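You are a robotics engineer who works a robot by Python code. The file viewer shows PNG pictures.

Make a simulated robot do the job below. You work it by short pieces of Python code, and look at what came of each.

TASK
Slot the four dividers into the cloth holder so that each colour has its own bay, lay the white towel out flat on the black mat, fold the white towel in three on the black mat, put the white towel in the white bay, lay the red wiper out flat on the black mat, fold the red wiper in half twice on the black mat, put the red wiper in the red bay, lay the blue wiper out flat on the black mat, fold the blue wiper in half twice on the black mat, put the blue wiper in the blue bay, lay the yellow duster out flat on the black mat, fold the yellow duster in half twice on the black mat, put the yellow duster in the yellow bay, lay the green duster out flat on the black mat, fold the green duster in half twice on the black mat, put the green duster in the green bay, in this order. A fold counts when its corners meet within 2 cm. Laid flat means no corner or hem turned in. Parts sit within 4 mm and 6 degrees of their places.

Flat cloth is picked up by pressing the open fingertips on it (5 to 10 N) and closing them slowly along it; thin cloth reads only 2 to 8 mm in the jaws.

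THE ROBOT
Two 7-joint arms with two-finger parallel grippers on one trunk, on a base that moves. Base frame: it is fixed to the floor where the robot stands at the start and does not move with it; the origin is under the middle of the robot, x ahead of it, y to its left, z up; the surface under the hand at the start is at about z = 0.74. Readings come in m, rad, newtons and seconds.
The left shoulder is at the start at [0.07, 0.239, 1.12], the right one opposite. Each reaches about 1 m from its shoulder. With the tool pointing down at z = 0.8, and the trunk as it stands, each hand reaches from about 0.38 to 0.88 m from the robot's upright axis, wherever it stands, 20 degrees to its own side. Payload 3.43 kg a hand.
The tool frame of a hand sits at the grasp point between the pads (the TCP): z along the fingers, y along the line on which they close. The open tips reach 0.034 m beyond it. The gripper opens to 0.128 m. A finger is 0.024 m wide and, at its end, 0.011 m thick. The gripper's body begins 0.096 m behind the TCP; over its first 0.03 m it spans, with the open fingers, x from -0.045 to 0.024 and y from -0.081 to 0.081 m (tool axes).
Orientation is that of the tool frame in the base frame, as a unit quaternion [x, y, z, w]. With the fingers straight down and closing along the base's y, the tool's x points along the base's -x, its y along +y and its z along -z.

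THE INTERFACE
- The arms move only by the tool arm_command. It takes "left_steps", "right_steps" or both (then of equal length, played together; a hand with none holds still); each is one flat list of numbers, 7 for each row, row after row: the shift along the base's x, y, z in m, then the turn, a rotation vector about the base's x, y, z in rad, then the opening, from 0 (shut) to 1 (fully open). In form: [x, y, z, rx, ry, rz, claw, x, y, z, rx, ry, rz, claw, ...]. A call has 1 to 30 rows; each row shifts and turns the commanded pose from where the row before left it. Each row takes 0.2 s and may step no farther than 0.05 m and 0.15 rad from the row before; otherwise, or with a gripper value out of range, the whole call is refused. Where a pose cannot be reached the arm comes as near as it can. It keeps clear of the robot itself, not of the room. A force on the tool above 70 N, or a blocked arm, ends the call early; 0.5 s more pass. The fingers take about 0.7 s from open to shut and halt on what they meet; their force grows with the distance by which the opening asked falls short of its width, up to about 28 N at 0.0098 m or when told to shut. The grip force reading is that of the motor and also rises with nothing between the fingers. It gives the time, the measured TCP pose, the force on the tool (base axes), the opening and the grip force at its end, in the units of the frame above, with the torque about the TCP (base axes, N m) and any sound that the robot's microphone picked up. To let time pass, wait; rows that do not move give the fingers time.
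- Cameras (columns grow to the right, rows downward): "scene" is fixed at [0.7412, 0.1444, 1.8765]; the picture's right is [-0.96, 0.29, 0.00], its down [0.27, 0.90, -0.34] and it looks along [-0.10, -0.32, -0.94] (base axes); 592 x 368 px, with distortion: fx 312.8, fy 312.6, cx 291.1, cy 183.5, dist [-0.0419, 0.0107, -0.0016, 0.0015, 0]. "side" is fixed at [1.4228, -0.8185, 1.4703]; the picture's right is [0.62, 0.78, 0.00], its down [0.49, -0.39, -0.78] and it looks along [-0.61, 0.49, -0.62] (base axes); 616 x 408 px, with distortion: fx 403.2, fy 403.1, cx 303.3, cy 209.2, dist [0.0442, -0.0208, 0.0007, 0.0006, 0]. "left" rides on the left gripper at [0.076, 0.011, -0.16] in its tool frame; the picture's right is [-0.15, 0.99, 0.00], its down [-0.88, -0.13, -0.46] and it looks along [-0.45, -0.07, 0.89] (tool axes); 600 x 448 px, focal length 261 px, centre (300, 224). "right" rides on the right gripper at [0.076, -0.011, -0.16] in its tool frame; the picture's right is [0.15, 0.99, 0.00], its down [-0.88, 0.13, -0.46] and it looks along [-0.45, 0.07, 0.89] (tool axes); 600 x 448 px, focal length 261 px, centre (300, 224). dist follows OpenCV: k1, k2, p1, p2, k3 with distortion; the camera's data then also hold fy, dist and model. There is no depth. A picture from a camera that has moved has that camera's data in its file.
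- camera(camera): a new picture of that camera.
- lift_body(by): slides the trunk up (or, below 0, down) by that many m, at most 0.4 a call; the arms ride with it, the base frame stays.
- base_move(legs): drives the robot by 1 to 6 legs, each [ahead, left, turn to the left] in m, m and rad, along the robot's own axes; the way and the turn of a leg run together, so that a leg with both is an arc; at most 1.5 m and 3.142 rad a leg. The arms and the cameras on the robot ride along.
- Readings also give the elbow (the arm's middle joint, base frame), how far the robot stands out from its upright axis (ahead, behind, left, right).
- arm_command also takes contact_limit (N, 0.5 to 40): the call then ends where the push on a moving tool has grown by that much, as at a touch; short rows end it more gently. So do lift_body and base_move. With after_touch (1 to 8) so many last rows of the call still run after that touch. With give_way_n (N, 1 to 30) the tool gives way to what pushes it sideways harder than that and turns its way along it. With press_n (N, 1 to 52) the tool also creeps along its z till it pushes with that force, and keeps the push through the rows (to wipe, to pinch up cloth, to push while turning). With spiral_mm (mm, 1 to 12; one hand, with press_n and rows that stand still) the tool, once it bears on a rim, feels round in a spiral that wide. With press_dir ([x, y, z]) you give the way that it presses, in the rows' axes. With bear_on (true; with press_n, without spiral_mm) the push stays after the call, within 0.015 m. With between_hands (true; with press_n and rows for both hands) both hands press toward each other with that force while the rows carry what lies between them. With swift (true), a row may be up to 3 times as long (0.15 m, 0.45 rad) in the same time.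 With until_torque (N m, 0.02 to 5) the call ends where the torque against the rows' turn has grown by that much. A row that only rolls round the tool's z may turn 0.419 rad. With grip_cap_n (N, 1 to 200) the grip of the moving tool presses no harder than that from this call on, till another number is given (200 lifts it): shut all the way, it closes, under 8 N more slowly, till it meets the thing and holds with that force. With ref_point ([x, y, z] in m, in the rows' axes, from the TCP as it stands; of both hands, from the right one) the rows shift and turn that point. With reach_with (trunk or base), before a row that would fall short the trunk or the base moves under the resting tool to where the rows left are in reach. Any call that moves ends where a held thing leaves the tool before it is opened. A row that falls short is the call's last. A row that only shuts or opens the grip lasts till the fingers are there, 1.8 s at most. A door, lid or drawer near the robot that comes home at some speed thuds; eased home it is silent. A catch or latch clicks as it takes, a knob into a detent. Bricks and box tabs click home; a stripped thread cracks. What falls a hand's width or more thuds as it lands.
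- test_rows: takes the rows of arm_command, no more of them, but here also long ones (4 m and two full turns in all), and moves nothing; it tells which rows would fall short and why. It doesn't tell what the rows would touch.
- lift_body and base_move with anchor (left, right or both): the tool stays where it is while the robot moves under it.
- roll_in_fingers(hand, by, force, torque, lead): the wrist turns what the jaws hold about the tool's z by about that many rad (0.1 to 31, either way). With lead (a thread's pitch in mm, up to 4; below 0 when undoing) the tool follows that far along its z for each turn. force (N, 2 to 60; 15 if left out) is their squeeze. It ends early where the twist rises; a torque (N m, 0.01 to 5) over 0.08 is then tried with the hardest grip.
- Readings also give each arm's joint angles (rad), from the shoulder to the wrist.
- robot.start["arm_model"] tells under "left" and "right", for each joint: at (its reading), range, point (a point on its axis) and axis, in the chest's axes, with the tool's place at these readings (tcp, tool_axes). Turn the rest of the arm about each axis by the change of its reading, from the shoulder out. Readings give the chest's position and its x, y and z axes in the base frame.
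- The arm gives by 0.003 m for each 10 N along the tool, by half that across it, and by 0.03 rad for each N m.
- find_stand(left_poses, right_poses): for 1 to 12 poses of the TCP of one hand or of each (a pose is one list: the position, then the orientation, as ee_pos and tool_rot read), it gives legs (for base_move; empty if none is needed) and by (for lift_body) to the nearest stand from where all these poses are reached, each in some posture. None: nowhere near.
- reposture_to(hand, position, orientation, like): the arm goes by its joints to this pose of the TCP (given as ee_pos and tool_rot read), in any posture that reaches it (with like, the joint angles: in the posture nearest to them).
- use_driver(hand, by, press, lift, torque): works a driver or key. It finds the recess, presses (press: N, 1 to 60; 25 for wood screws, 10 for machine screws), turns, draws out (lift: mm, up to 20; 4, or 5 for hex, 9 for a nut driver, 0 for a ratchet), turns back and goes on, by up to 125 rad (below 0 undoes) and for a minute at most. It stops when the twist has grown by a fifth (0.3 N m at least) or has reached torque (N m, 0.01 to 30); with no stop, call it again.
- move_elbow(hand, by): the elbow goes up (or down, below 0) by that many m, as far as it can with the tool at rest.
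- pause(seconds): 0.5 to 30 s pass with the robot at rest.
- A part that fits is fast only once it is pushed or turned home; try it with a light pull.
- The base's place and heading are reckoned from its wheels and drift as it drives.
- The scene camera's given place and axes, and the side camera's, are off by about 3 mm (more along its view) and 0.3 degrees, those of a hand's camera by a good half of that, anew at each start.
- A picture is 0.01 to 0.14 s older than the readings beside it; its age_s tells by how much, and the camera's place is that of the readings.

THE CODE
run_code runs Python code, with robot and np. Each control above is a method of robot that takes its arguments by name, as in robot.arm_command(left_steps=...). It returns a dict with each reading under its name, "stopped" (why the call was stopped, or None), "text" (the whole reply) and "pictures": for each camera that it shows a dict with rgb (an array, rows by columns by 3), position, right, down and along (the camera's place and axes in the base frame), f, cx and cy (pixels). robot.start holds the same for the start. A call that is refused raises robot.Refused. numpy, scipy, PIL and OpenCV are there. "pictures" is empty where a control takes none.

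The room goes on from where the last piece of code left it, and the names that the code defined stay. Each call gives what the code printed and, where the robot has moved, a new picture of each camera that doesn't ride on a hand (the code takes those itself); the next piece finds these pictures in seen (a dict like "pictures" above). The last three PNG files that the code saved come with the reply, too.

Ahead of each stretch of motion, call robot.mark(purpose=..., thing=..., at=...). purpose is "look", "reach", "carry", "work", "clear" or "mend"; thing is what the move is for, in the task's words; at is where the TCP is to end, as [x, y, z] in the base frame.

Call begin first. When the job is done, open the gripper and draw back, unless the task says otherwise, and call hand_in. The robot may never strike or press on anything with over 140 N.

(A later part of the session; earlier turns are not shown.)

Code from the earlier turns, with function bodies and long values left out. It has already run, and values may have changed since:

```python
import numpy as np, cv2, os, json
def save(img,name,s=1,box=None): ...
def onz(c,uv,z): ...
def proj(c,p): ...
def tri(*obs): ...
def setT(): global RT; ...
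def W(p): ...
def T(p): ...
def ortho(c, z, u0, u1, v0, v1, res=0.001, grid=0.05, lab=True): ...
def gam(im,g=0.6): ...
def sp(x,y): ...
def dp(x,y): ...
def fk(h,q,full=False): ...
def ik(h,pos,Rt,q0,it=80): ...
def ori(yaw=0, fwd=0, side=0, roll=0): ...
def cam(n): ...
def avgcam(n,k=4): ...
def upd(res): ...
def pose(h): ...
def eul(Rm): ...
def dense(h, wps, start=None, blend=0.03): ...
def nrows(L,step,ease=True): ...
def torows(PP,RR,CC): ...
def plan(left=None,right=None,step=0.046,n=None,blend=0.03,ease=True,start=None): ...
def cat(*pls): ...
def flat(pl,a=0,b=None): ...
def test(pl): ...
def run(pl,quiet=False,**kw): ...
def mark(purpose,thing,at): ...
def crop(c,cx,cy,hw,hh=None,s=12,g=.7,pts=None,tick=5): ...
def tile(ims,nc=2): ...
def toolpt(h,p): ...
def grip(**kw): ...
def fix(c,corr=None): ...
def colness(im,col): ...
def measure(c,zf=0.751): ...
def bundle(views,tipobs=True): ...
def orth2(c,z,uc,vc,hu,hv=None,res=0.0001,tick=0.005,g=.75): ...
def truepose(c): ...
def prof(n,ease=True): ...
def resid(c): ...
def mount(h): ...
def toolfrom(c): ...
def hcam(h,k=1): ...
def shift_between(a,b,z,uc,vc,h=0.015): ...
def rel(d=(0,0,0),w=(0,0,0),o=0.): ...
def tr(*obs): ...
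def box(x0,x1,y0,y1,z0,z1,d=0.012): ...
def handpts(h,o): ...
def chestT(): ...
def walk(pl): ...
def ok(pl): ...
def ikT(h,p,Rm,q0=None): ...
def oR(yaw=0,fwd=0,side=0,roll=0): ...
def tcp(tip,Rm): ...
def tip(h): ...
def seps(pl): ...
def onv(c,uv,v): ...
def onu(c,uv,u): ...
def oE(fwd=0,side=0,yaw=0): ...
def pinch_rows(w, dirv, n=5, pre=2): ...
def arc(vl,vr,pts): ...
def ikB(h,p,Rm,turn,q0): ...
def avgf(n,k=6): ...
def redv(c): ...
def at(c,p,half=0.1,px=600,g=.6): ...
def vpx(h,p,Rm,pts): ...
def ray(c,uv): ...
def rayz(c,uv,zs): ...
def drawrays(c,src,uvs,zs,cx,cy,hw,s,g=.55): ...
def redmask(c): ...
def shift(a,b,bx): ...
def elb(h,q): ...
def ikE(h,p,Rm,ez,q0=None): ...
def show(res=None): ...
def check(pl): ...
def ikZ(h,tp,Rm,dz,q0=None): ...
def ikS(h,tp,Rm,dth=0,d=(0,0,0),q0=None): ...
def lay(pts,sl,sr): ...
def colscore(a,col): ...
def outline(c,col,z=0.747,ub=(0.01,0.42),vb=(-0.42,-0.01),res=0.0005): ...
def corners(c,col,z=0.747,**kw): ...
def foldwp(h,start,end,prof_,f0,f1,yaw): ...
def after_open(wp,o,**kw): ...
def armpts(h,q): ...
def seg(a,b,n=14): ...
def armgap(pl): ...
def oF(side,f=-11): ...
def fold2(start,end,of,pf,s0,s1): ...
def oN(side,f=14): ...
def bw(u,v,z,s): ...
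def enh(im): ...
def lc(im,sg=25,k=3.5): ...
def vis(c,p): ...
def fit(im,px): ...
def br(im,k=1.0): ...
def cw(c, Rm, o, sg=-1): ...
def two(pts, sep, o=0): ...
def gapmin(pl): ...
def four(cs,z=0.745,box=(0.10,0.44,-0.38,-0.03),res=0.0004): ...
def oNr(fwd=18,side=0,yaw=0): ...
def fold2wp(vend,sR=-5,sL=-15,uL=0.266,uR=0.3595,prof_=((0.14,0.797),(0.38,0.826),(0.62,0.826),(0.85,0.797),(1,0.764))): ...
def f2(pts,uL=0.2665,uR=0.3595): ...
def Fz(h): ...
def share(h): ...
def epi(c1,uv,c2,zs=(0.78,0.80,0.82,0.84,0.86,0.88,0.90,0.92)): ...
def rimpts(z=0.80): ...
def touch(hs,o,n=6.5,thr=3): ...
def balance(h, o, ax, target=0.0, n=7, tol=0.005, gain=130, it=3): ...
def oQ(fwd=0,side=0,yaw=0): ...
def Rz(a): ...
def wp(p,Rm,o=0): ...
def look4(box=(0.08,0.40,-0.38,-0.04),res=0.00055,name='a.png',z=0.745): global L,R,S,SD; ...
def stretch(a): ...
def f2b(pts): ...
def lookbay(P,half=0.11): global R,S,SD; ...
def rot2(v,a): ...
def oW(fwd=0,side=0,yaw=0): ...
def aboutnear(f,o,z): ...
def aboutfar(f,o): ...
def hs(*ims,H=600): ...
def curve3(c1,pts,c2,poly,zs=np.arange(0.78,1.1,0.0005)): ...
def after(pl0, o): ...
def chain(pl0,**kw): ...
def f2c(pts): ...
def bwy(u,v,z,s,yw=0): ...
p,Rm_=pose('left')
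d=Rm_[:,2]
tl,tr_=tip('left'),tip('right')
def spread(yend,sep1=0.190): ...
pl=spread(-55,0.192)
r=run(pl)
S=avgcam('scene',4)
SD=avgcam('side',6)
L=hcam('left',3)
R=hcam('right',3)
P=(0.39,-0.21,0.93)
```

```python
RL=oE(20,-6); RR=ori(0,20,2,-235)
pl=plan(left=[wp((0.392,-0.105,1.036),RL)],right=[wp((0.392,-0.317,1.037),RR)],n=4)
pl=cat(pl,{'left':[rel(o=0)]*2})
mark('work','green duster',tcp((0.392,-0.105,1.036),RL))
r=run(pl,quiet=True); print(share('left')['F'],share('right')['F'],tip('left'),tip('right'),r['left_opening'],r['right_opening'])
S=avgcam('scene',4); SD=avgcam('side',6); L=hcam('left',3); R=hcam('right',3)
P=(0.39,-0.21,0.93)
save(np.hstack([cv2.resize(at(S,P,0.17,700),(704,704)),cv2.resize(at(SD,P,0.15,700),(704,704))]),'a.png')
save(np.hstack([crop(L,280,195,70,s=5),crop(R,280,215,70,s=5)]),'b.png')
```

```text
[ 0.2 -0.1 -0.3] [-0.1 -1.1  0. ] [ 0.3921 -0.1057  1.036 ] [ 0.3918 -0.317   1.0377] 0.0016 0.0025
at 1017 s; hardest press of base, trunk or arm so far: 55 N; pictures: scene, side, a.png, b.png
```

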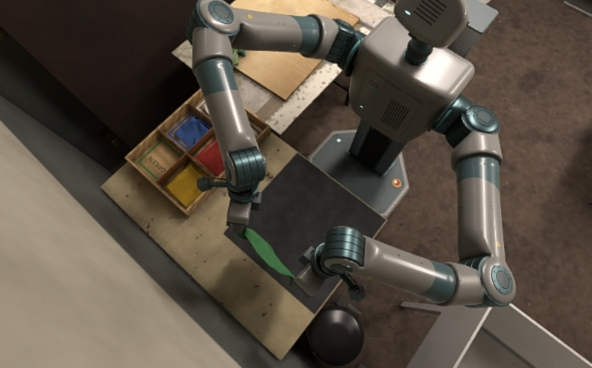

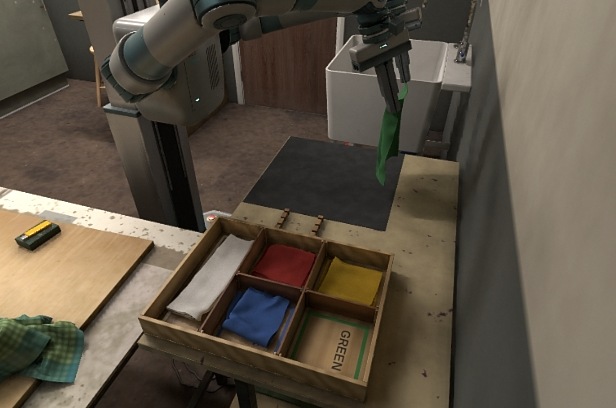

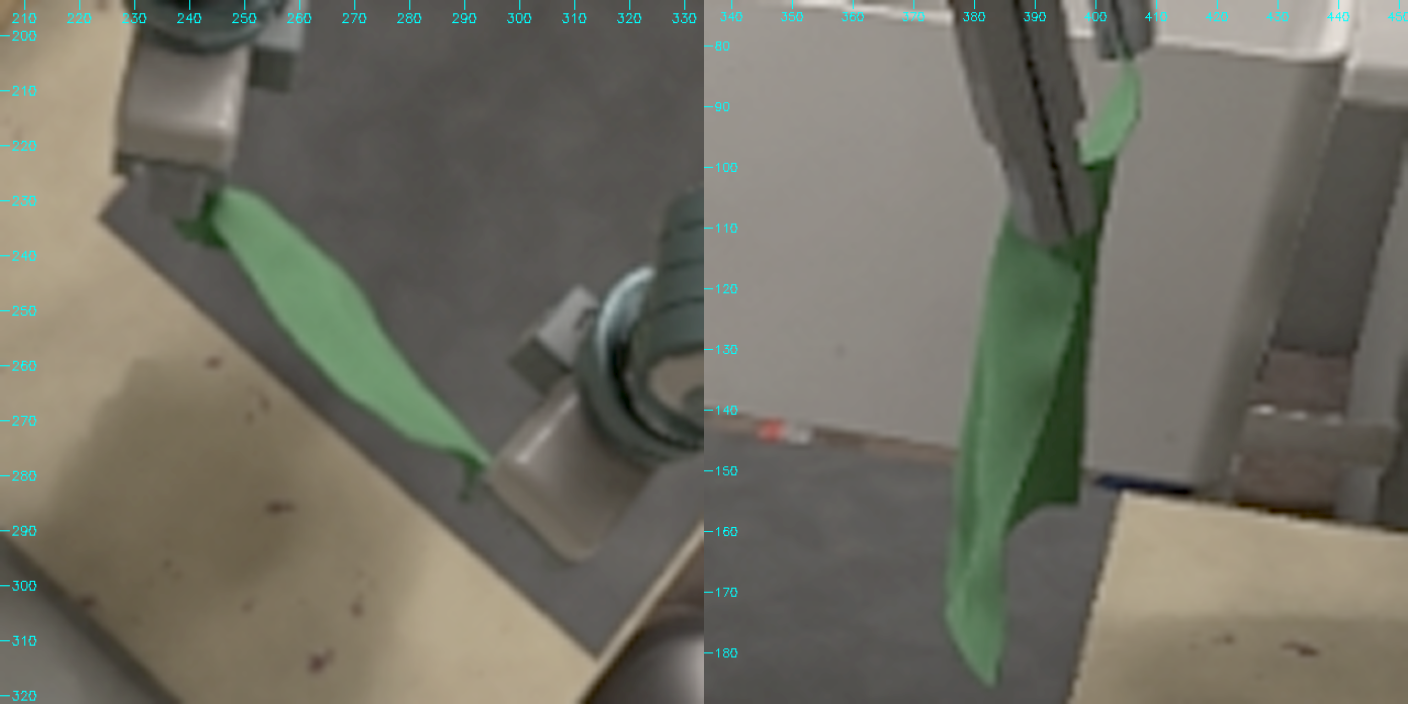

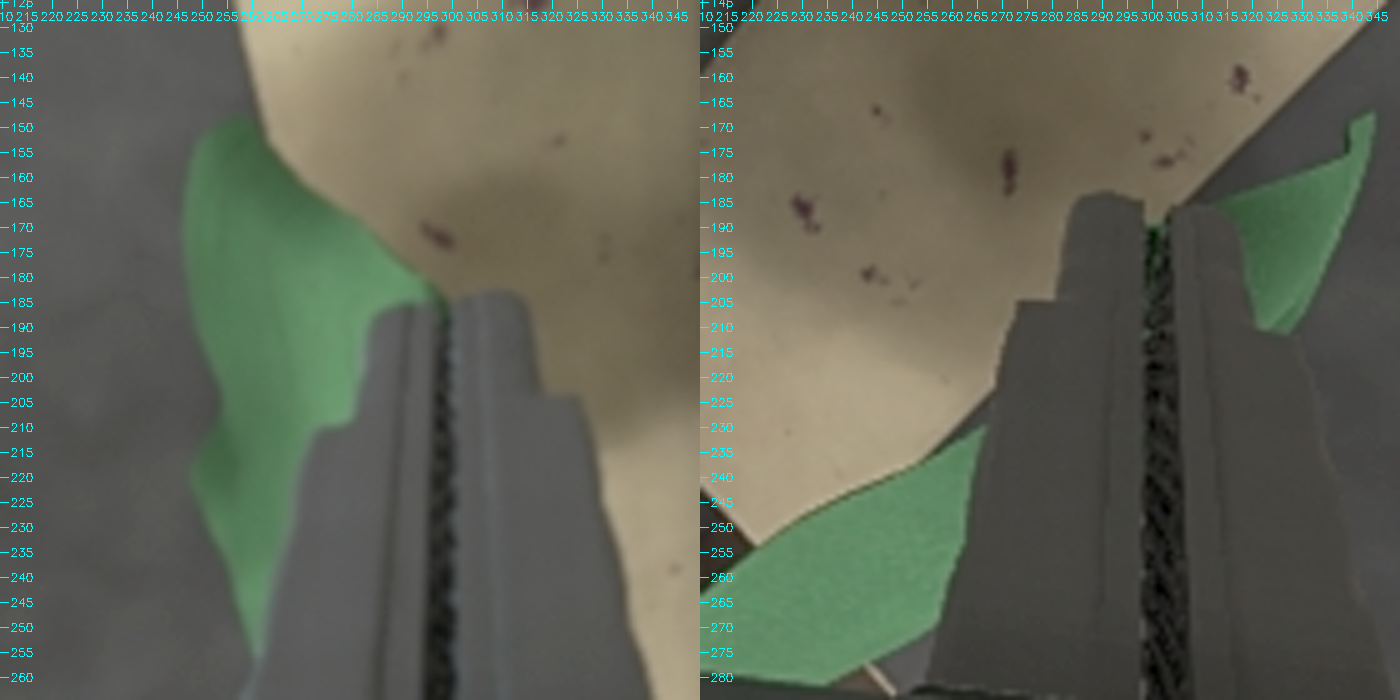

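```python
pl=plan(left=[wp((0.392,-0.101,1.036),RL)],right=[wp((0.392,-0.321,1.037),RR)],n=3)
pl=cat(pl,{'left':[rel(o=0)]*3})
mark('work','green duster',tcp((0.392,-0.101,1.036),RL))
r=run(pl,quiet=True); print(share('left')['F'],share('right')['F'],tip('left'),tip('right'),r['left_opening'],r['right_opening'])
S=avgcam('scene',4); SD=avgcam('side',6); L=hcam('left',3); R=hcam('right',3)
P=(0.39,-0.21,0.93)
save(np.hstack([cv2.resize(at(S,P,0.17,700),(704,704)),cv2.resize(at(SD,P,0.15,700),(704,704))]),'a.png')
save(np.hstack([crop(L,280,195,70,s=5),crop(R,260,235,87,s=4)[:696].repeat(1,0) if 0 else cv2.resize(crop(R,260,235,87,s=4),(700,700))]),'b.png')
```

```text
[-0.3 -0.6 -0.4] [ 1.1  0.8 -0.4] [ 0.3915 -0.1011  1.0359] [ 0.3906 -0.3209  1.0367] 0.0016 0.0025
at 1019 s; hardest press of base, trunk or arm so far: 55 N; pictures: scene, side, a.png, b.png
```

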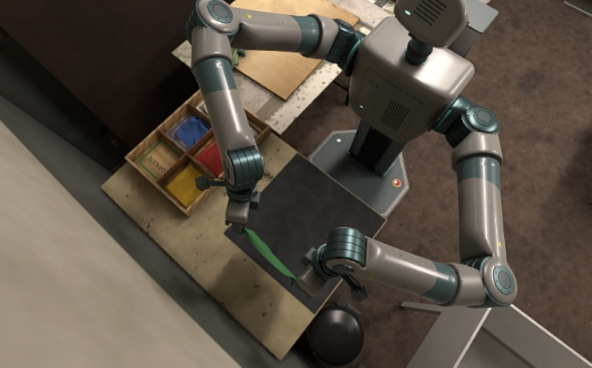

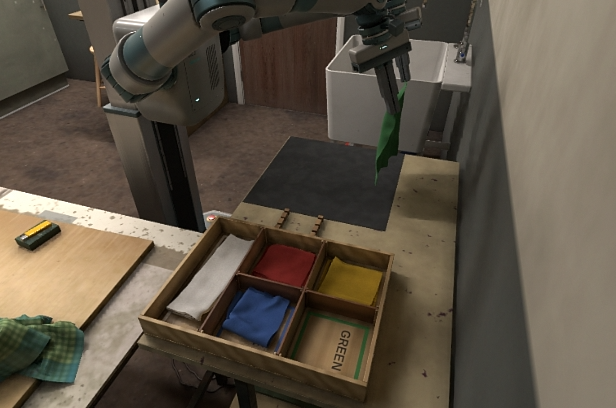

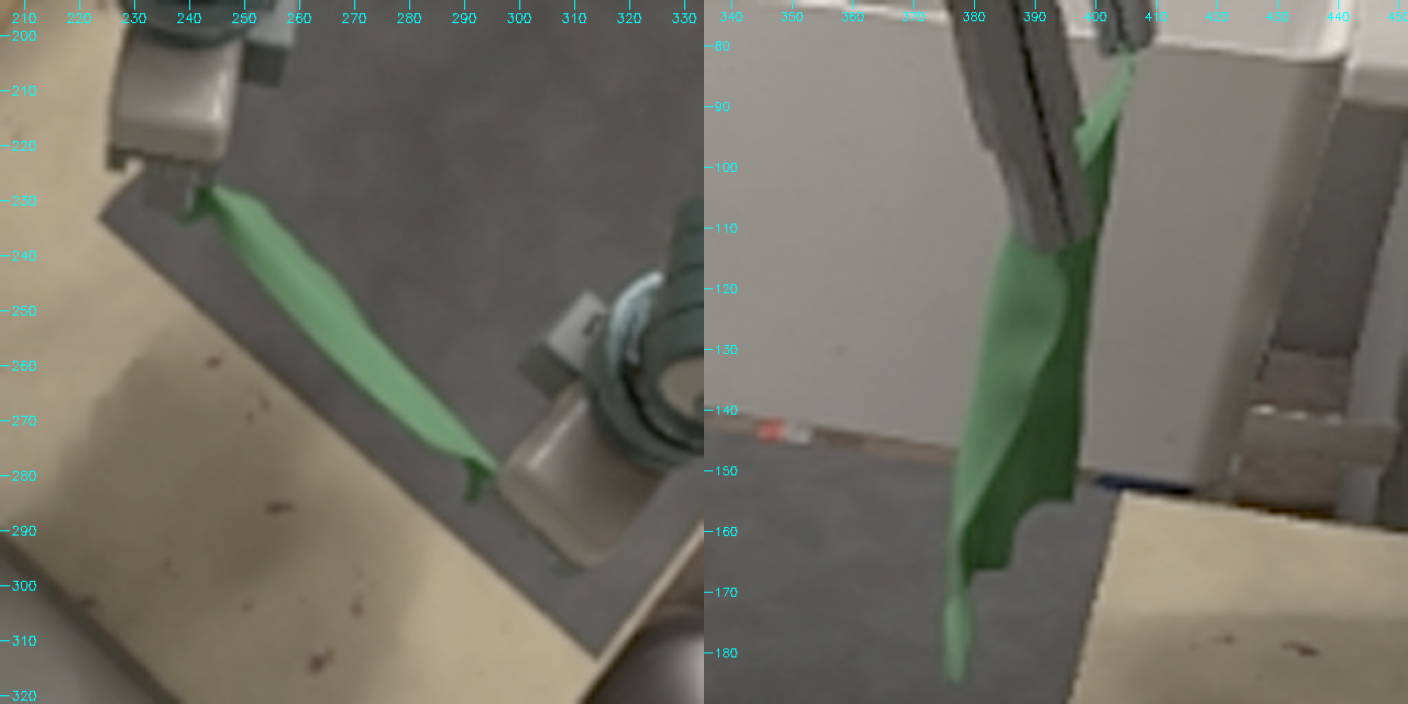

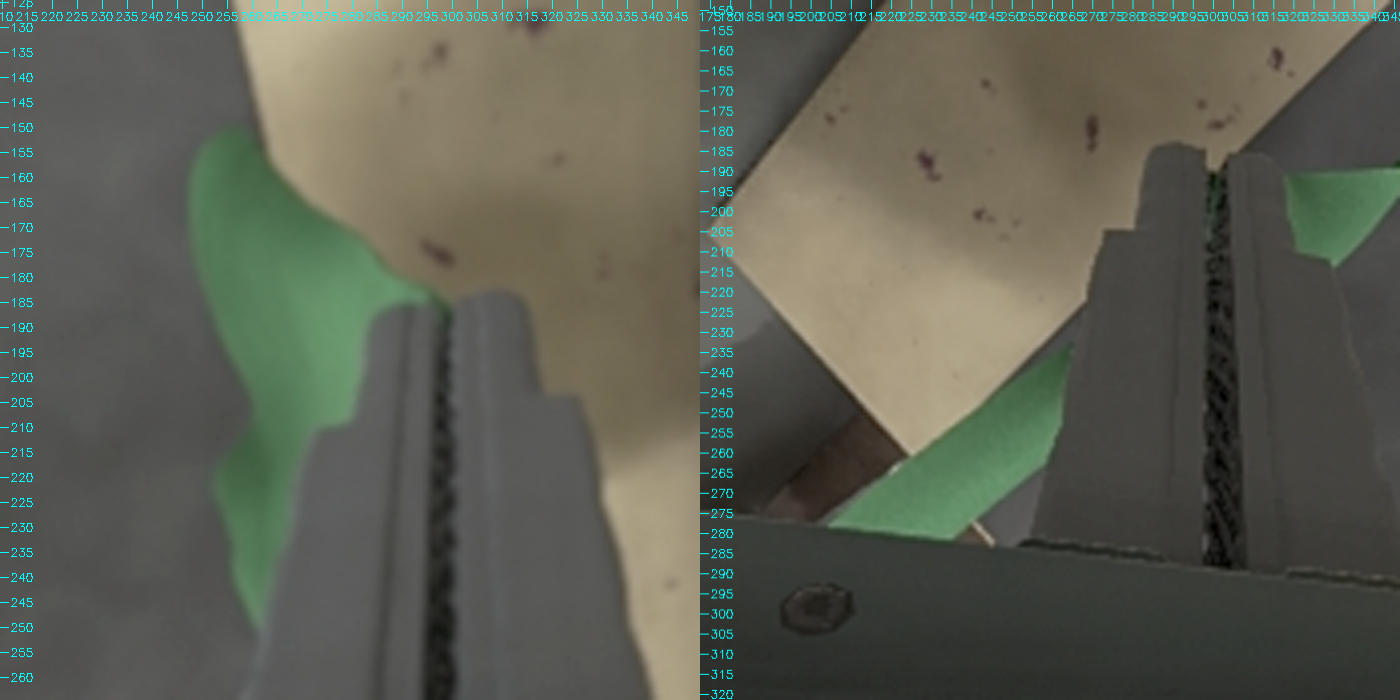

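```python
vL,vR=-0.1005,-0.3215
pts=[(0.388,1.005,20),(0.348,0.963,20),(0.255,0.861,18),(0.188,0.791,14),(0.145,0.761,10)]
wl=[wp((u,vL,z),oE(f,-6+ (20-f)*0.3)) for u,z,f in pts]; wr=[wp((u,vR,z),ori(0,f,2,-235)) for u,z,f in pts]
pl=plan(left=wl,right=wr,step=0.026)
print(ok(pl),len(pl['left']),armgap(pl).min(),gapmin(pl),seps(pl).max())
pl2=chain(pl,left=[wp((0.095,vL,0.757),oE(2,-3))],right=[wp((0.095,vR,0.757),ori(0,2,2,-235))]); print(ok(pl2),armgap(pl2).min())
```

```text
hands apart (0.103, 16) max u {'left': 0.426, 'right': 0.426} body z {'left': 0.873, 'right': 0.872} finger z {'left': 0.758, 'right': 0.758}
 | left elbow z>=1.02 margin (0.15, 4) q [ 1.31  0.69 -1.55  2.37  1.15 -1.58  0.1 ] | right elbow z>=1.22 margin (0.04, 7) q [ 1.9   0.36 -2.24  2.31 -1.92  0.99  2.96]
rows 16 | every row is in reach
True 16 0.235 0.10301804363161268 0.221
hands apart (0.103, 16) max u {'left': 0.426, 'right': 0.426} body z {'left': 0.873, 'right': 0.872} finger z {'left': 0.756, 'right': 0.756}
 | right elbow z>=1.22 margin (0.04, 7) q [ 1.89  0.36 -2.23  2.35 -1.79  0.96  2.92] | left elbow z>=1.01 margin (0.11, 4) q [ 1.3   0.69 -1.54  2.4   1.28 -1.58  0.14]
rows 18 | every row is in reach
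True 0.235
at 1019 s; hardest press of base, trunk or arm so far: 55 N; pictures: scene, side
```

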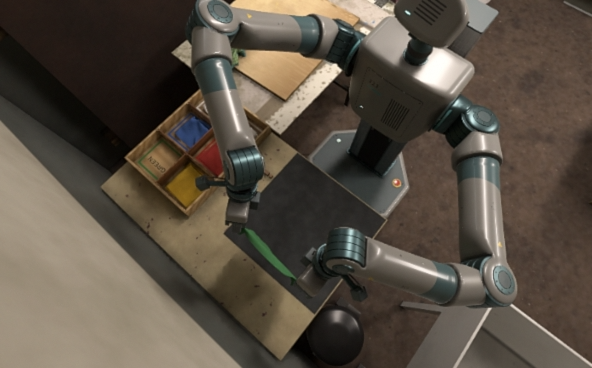

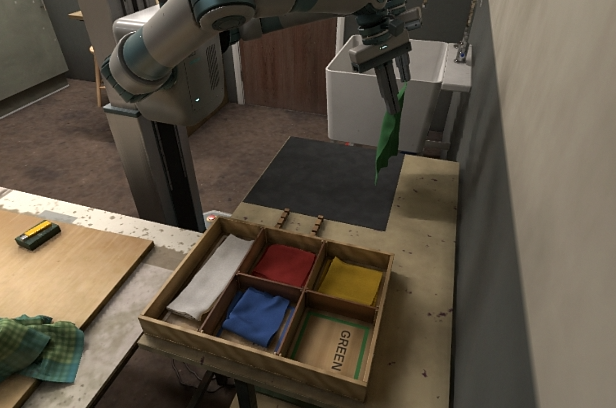

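```python
wr=[wp((u,vR,z),ori(0,f,2,-235+(20-f)*0.3)) for u,z,f in pts]
pl=plan(left=wl,right=wr,step=0.026); print(ok(pl))
mark('work','green duster',tcp((0.145,vL,0.761),oE(10,-3)))
r=run(pl,quiet=True); print(share('left')['F'],share('right')['F'],tip('left'),tip('right'),r['left_opening'],r['right_opening'],r['stopped'])
look4((0.08,0.44,-0.39,-0.03),0.0006)
```

```text
hands apart (0.101, 16) max u {'left': 0.426, 'right': 0.426} body z {'left': 0.873, 'right': 0.872} finger z {'left': 0.758, 'right': 0.758}
 | left elbow z>=1.02 margin (0.15, 4) q [ 1.31  0.69 -1.55  2.37  1.15 -1.58  0.1 ] | right elbow z>=1.22 margin (0.09, 7) q [ 1.9   0.36 -2.24  2.31 -1.92  0.99  2.91]
rows 16 | every row is in reach
True
[ 0.3 -1.2  0.9] [ 0.5  1.6 -0.5] [ 0.1451 -0.1009  0.7627] [ 0.1451 -0.3223  0.7614] 0.0016 0.0025 None
at 1023 s; hardest press of base, trunk or arm so far: 55 N; pictures: scene, side, a.png
```

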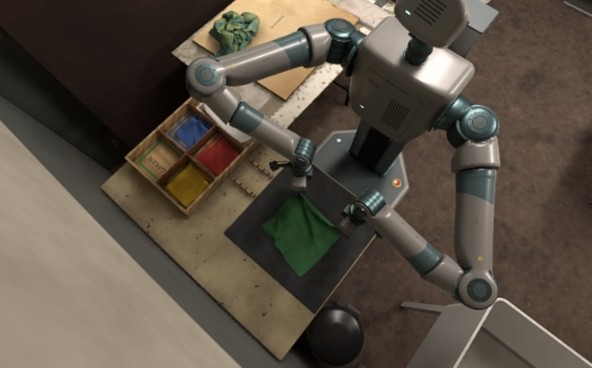

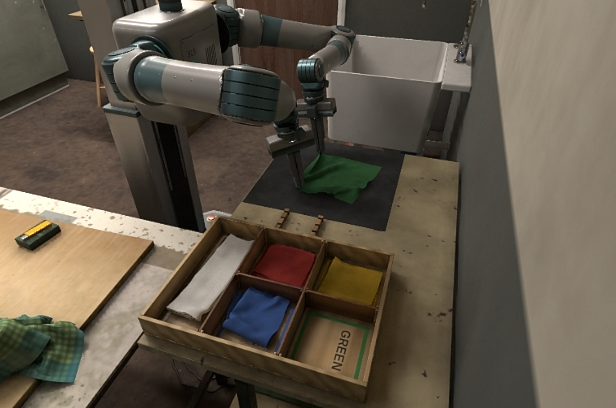

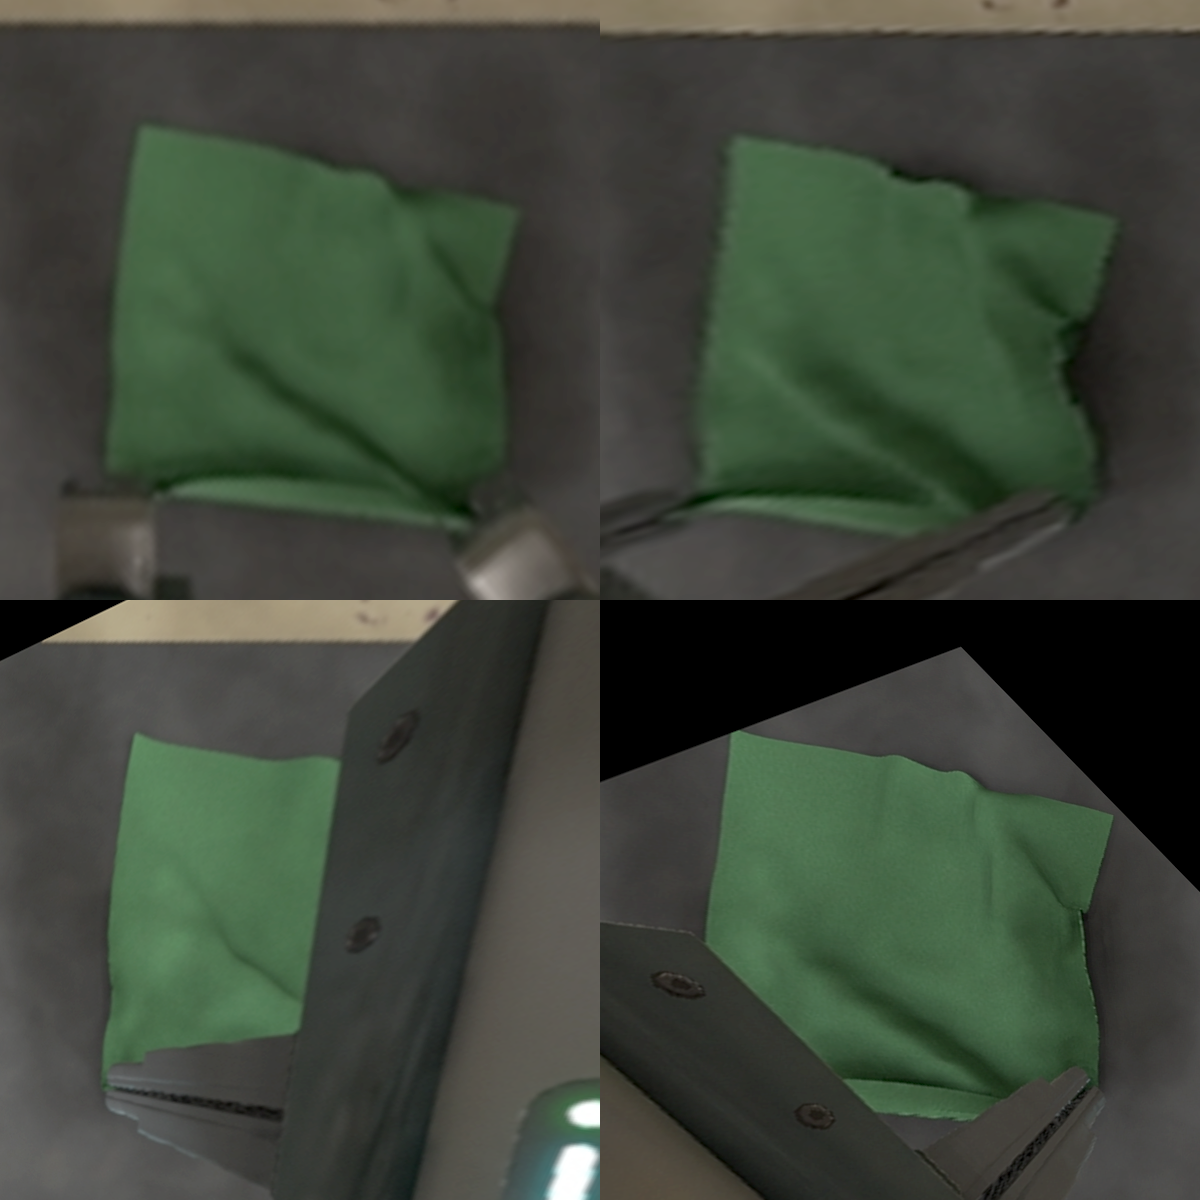

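```python
wl=[wp((0.088,vL,0.760),oE(0,-3))]; wr=[wp((0.078,vR,0.760),ori(0,-1,2,-232))]
pl=plan(left=wl,right=wr,n=7); print(ok(pl),seps(pl),armgap(pl).min())
mark('work','green duster',tcp((0.088,vL,0.76),oE(0,-3)))
r=run(pl,quiet=True); print(share('left')['F'],share('right')['F'],tip('left'),tip('right'),r['left_opening'],r['right_opening'],r['stopped'])
look4((0.03,0.39,-0.39,-0.03),0.0006)
```

```text
hands apart (0.101, 7) max u {'left': 0.205, 'right': 0.205} body z {'left': 0.875, 'right': 0.872} finger z {'left': 0.759, 'right': 0.758}
 | left elbow z>=1.01 margin (0.11, 4) q [ 1.3   0.69 -1.53  2.4   1.33 -1.59  0.14] | right elbow z>=1.17 margin (0.15, 4) q [ 1.76  0.44 -2.05  2.36 -1.74  1.13  2.81]
rows 7 | every row is in reach
True [0.221 0.221 0.221 0.221 0.221 0.221 0.221 0.221] 0.235
[-0.5 -0.9 -0.9] [0.1 0.9 0.1] [ 0.0875 -0.0997  0.7579] [ 0.0788 -0.3204  0.7597] 0.0016 0.0025 None
at 1025 s; hardest press of base, trunk or arm so far: 55 N; pictures: scene, side, a.png
```

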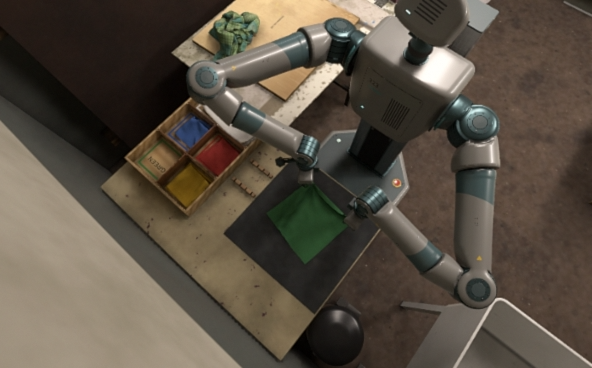

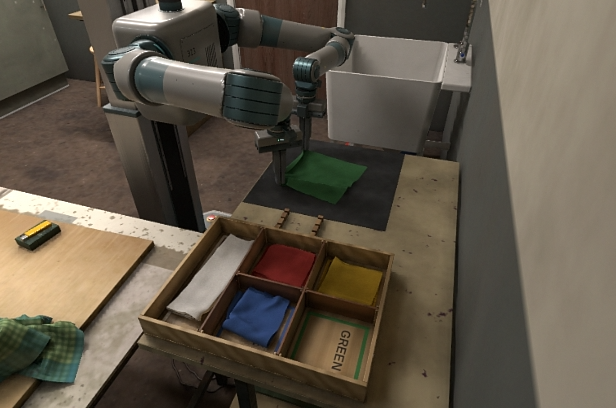

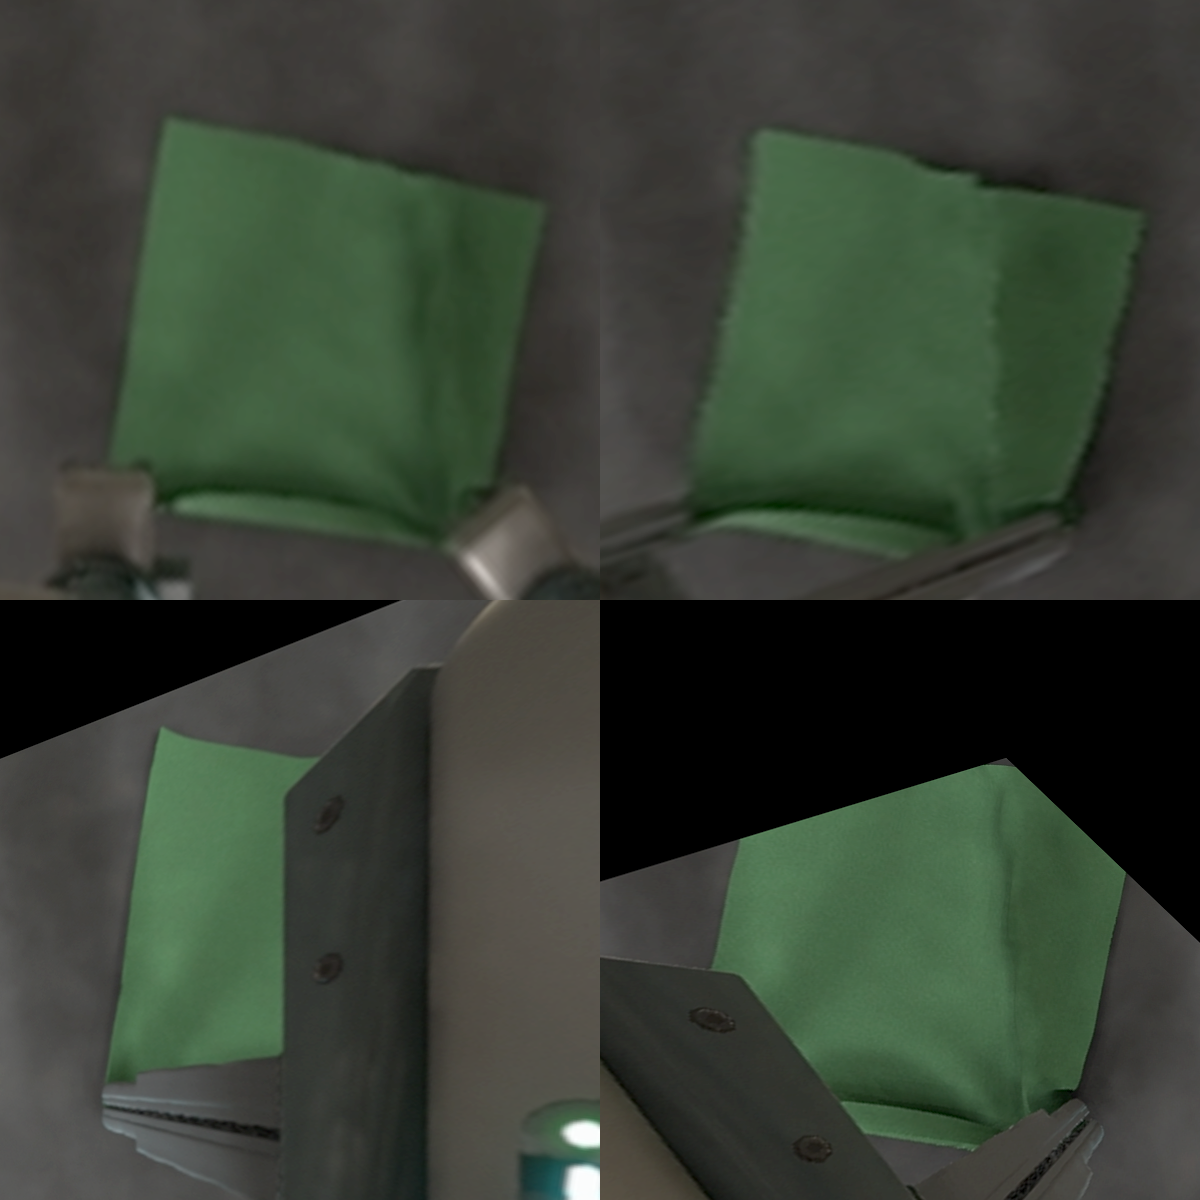

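```python
save(np.hstack([stretch(crop(R,270,205,70,s=5,g=.6,tick=10)),cv2.resize(stretch(at(SD,(0.09,-0.29,0.76),0.07,700)),(700,700))]),'a.png')
save(np.hstack([cv2.resize(stretch(at(S,(0.09,-0.22,0.76),0.13,700)),(700,700)),stretch(crop(L,310,215,70,s=5,g=.6,tick=10))]),'b.png')
print(pose('right')[1].round(2), T(S['position']),T(SD['position']),T(R['position']))
```

```text
[[ 0.61 -0.79 -0.02]
 [-0.79 -0.61  0.03]
 [-0.03 -0.   -1.  ]] [ 0.4305 -0.0977  1.8765] [ 0.4695 -1.2768  1.4703] [ 0.1375 -0.3781  0.9505]
at 1025 s; hardest press of base, trunk or arm so far: 55 N; pictures: a.png, b.png
```

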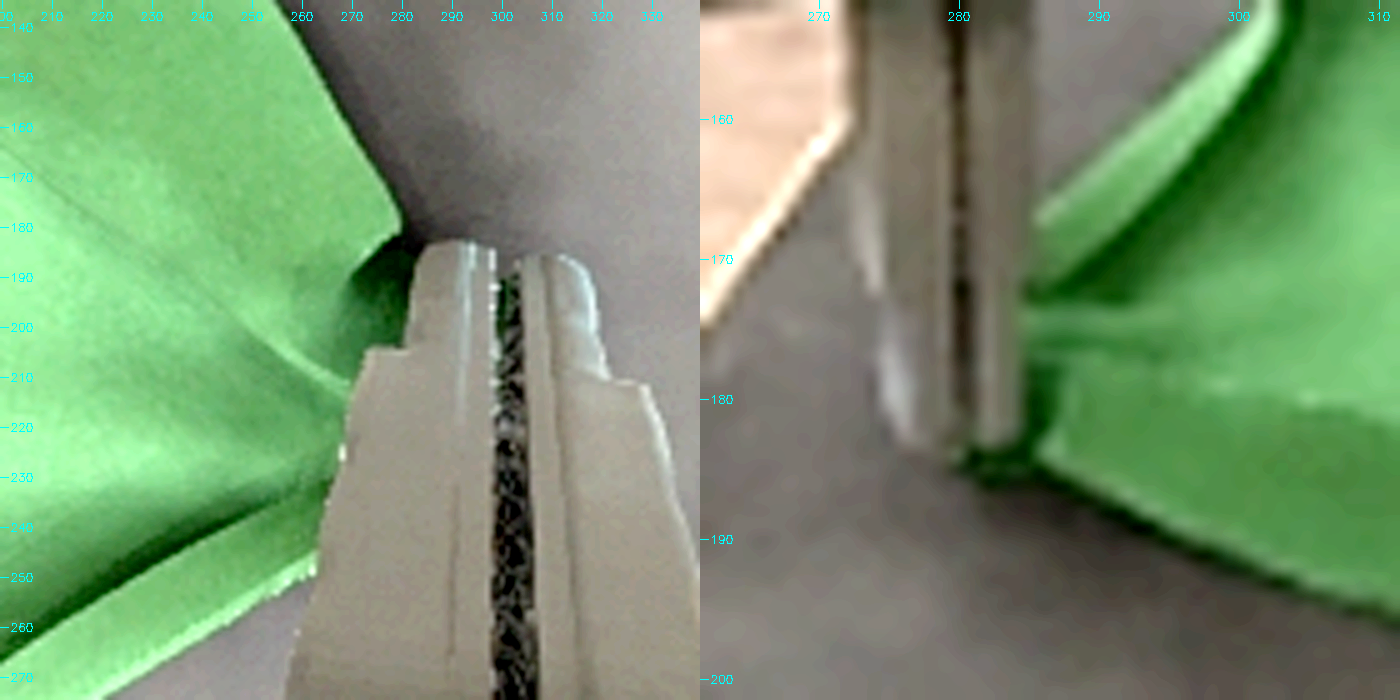

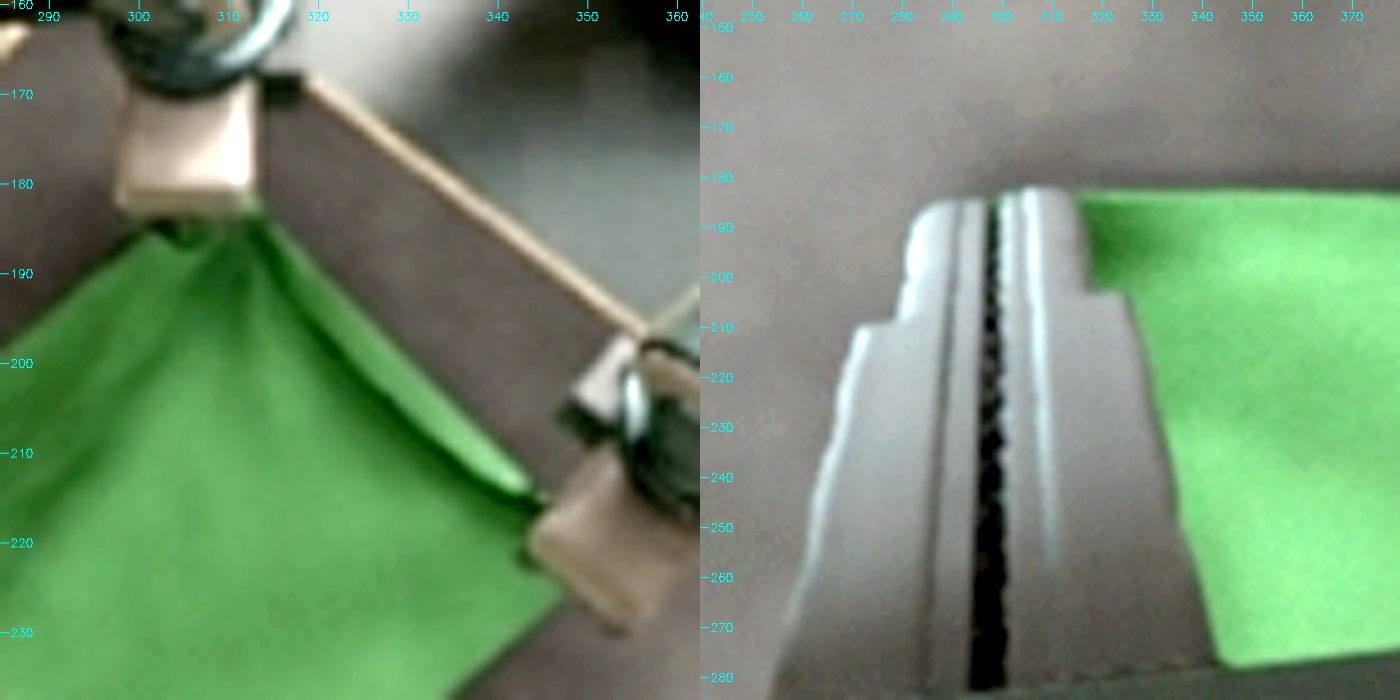

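```python
RR=ori(0,-1,2,-232); yR=RR[:,1]*[1,1,0]
p0=np.array([0.074,vR,0.753])
pl=plan(left=[wp((0.084,vL,0.753),oE(0,-3))],right=[wp(p0,RR)],n=2)
pl=chain(pl,right=[wp(p0+0.016*yR+[0,0,0.001],RR,0.046)],n=4)
print(ok(pl))
mark('clear','green duster',tcp(p0+0.016*yR,RR))
r=run(pl,quiet=True); print(share('left')['F'],share('right')['F'],tip('left'),tip('right'),r['left_opening'],r['right_opening'],r['stopped'])
look4((0.0,0.36,-0.40,-0.04),0.0006)
save(np.hstack([stretch(crop(R,280,205,70,s=5,g=.6,tick=10)),cv2.resize(stretch(at(SD,(0.08,-0.29,0.76),0.08,700)),(700,700))]),'b.png')
```

```text
hands apart (0.099, 0) max u {'left': 0.17, 'right': 0.172} body z {'left': 0.881, 'right': 0.881} finger z {'left': 0.752, 'right': 0.752}
 | right elbow z>=1.16 margin (0.11, 4) q [ 1.73  0.46 -2.07  2.4  -1.79  1.14  2.85] | left elbow z>=1.01 margin (0.11, 4) q [ 1.28  0.69 -1.54  2.4   1.3  -1.58  0.14]
rows 6 | every row is in reach
True
[0.2 0.7 0.2] [1.2 0.5 0.8] [ 0.0846 -0.1023  0.7545] [ 0.061  -0.3323  0.7538] 0.0016 0.0458 None
at 1027 s; hardest press of base, trunk or arm so far: 55 N; pictures: scene, side, a.png, b.png
```

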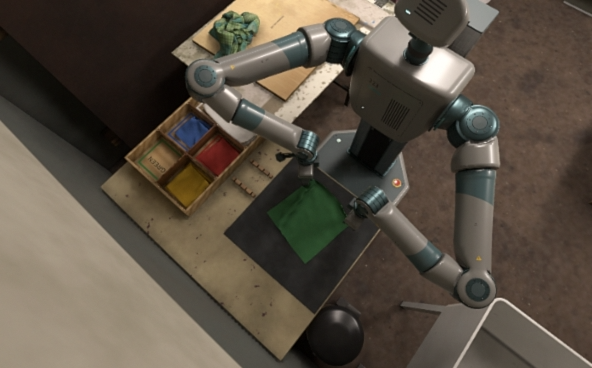

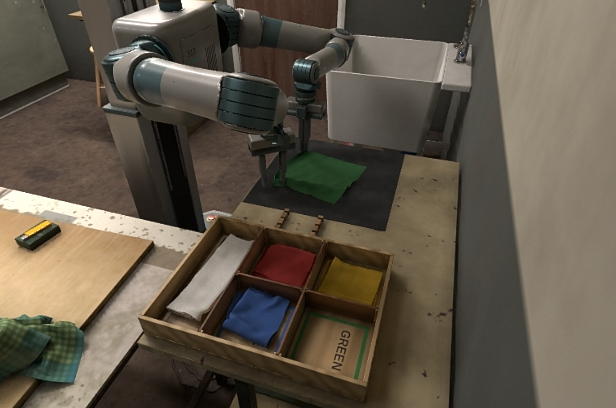

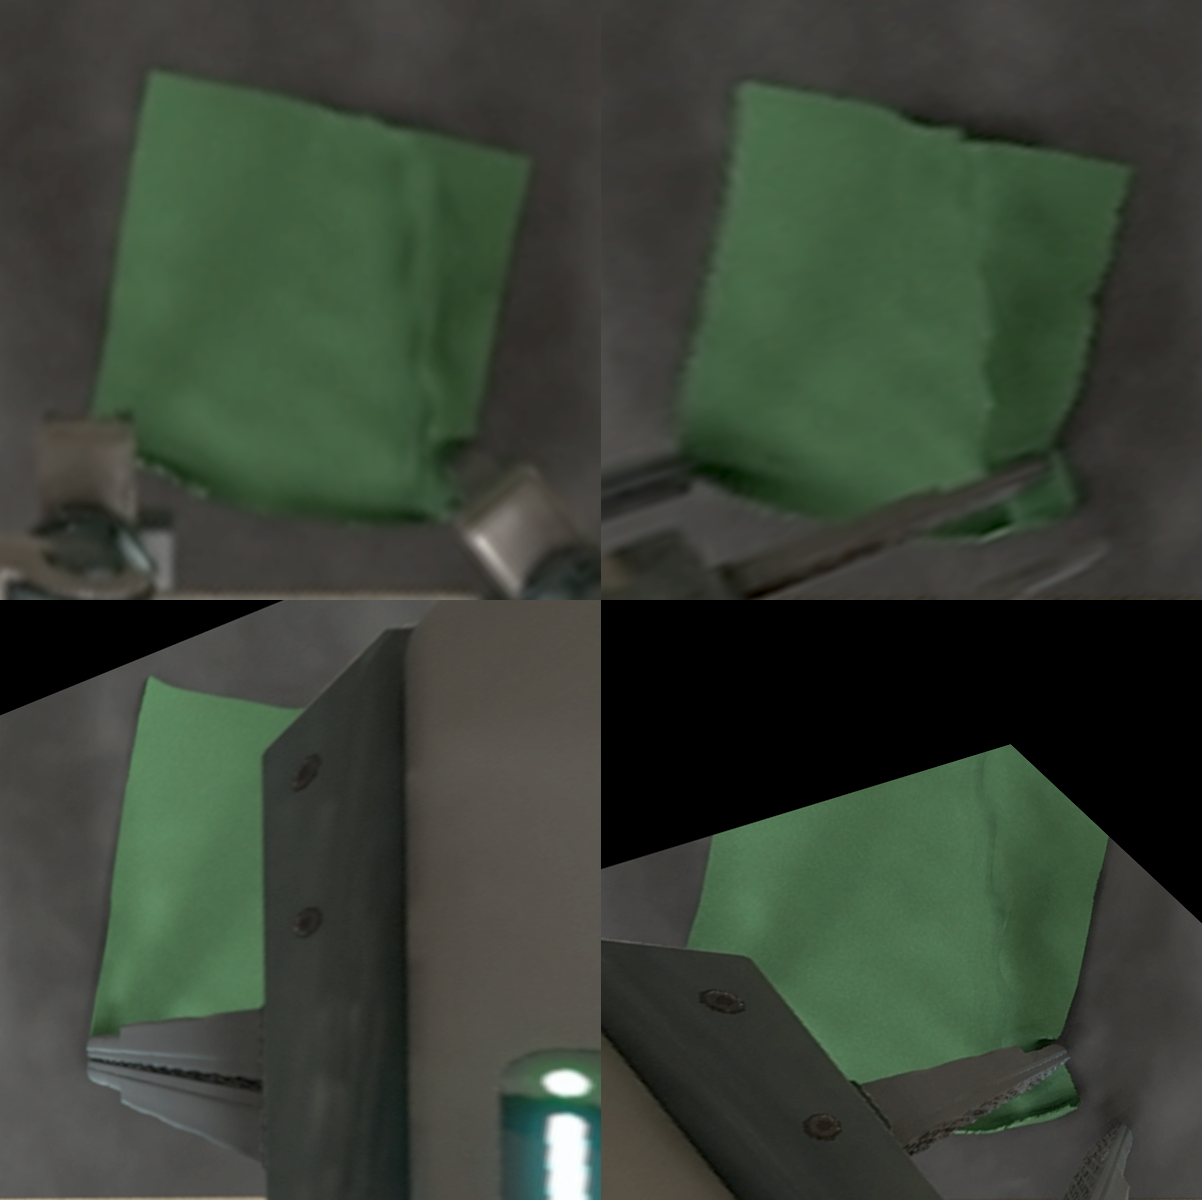

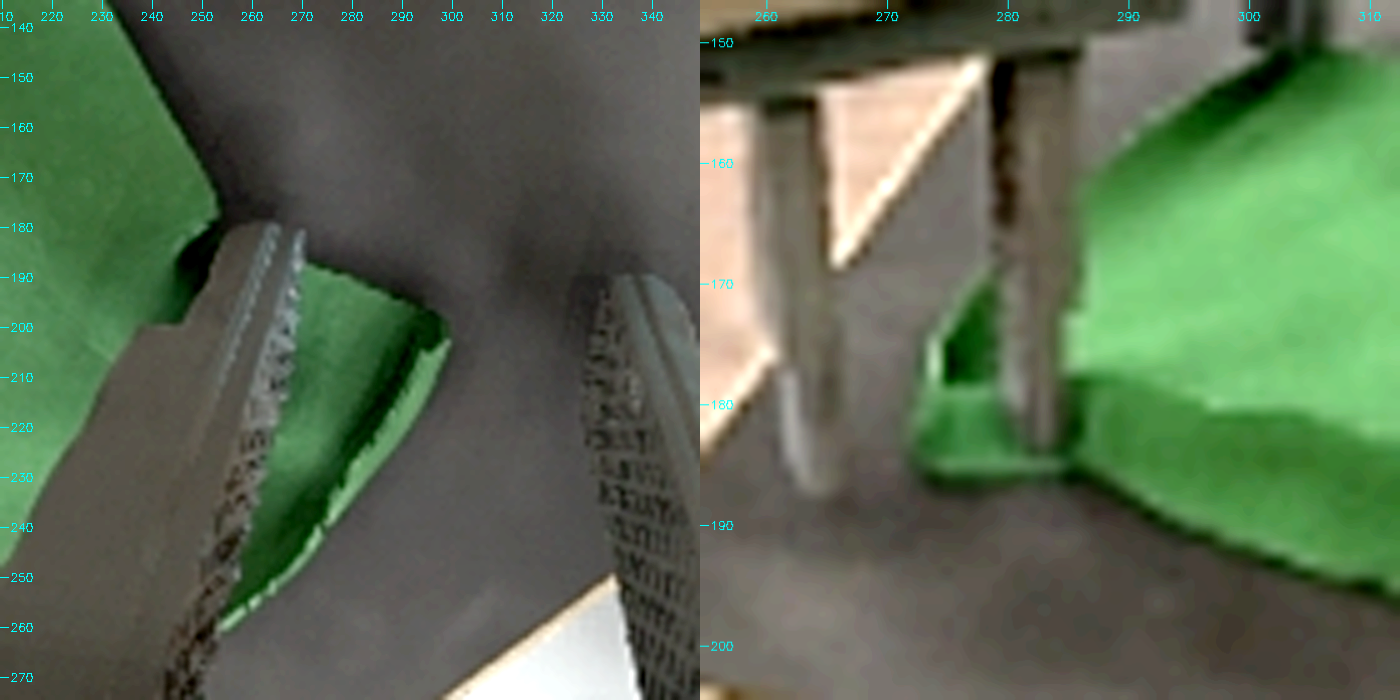

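```python
RL=oE(-3,-3)
pl=plan(left=[wp((0.071,vL+0.002,0.754),RL,0.032)],n=3)
print(ok(pl))
mark('clear','green duster',tcp((0.071,vL,0.754),RL))
r=run(pl,quiet=True); print(share('left')['F'],tip('left'),r['left_opening'],r['stopped'])
look4((0.0,0.36,-0.40,-0.04),0.0006)
save(np.hstack([stretch(crop(R,280,215,70,s=5,g=.6,tick=10)),cv2.resize(stretch(at(SD,(0.07,-0.25,0.76),0.1,700)),(700,700))]),'b.png')
```

```text
hands apart (0.111, 0) max u {'left': 0.168, 'right': 0.157} body z {'left': 0.878, 'right': 0.882} finger z {'left': 0.752, 'right': 0.753}
 | left elbow z>=1.01 margin (0.11, 4) q [ 1.28  0.69 -1.53  2.4   1.36 -1.58  0.14]
rows 3 | every row is in reach
True
[0.5 0.4 0.3] [ 0.0714 -0.0982  0.7535] 0.0318 None
at 1028 s; hardest press of base, trunk or arm so far: 55 N; pictures: scene, side, a.png, b.png
```

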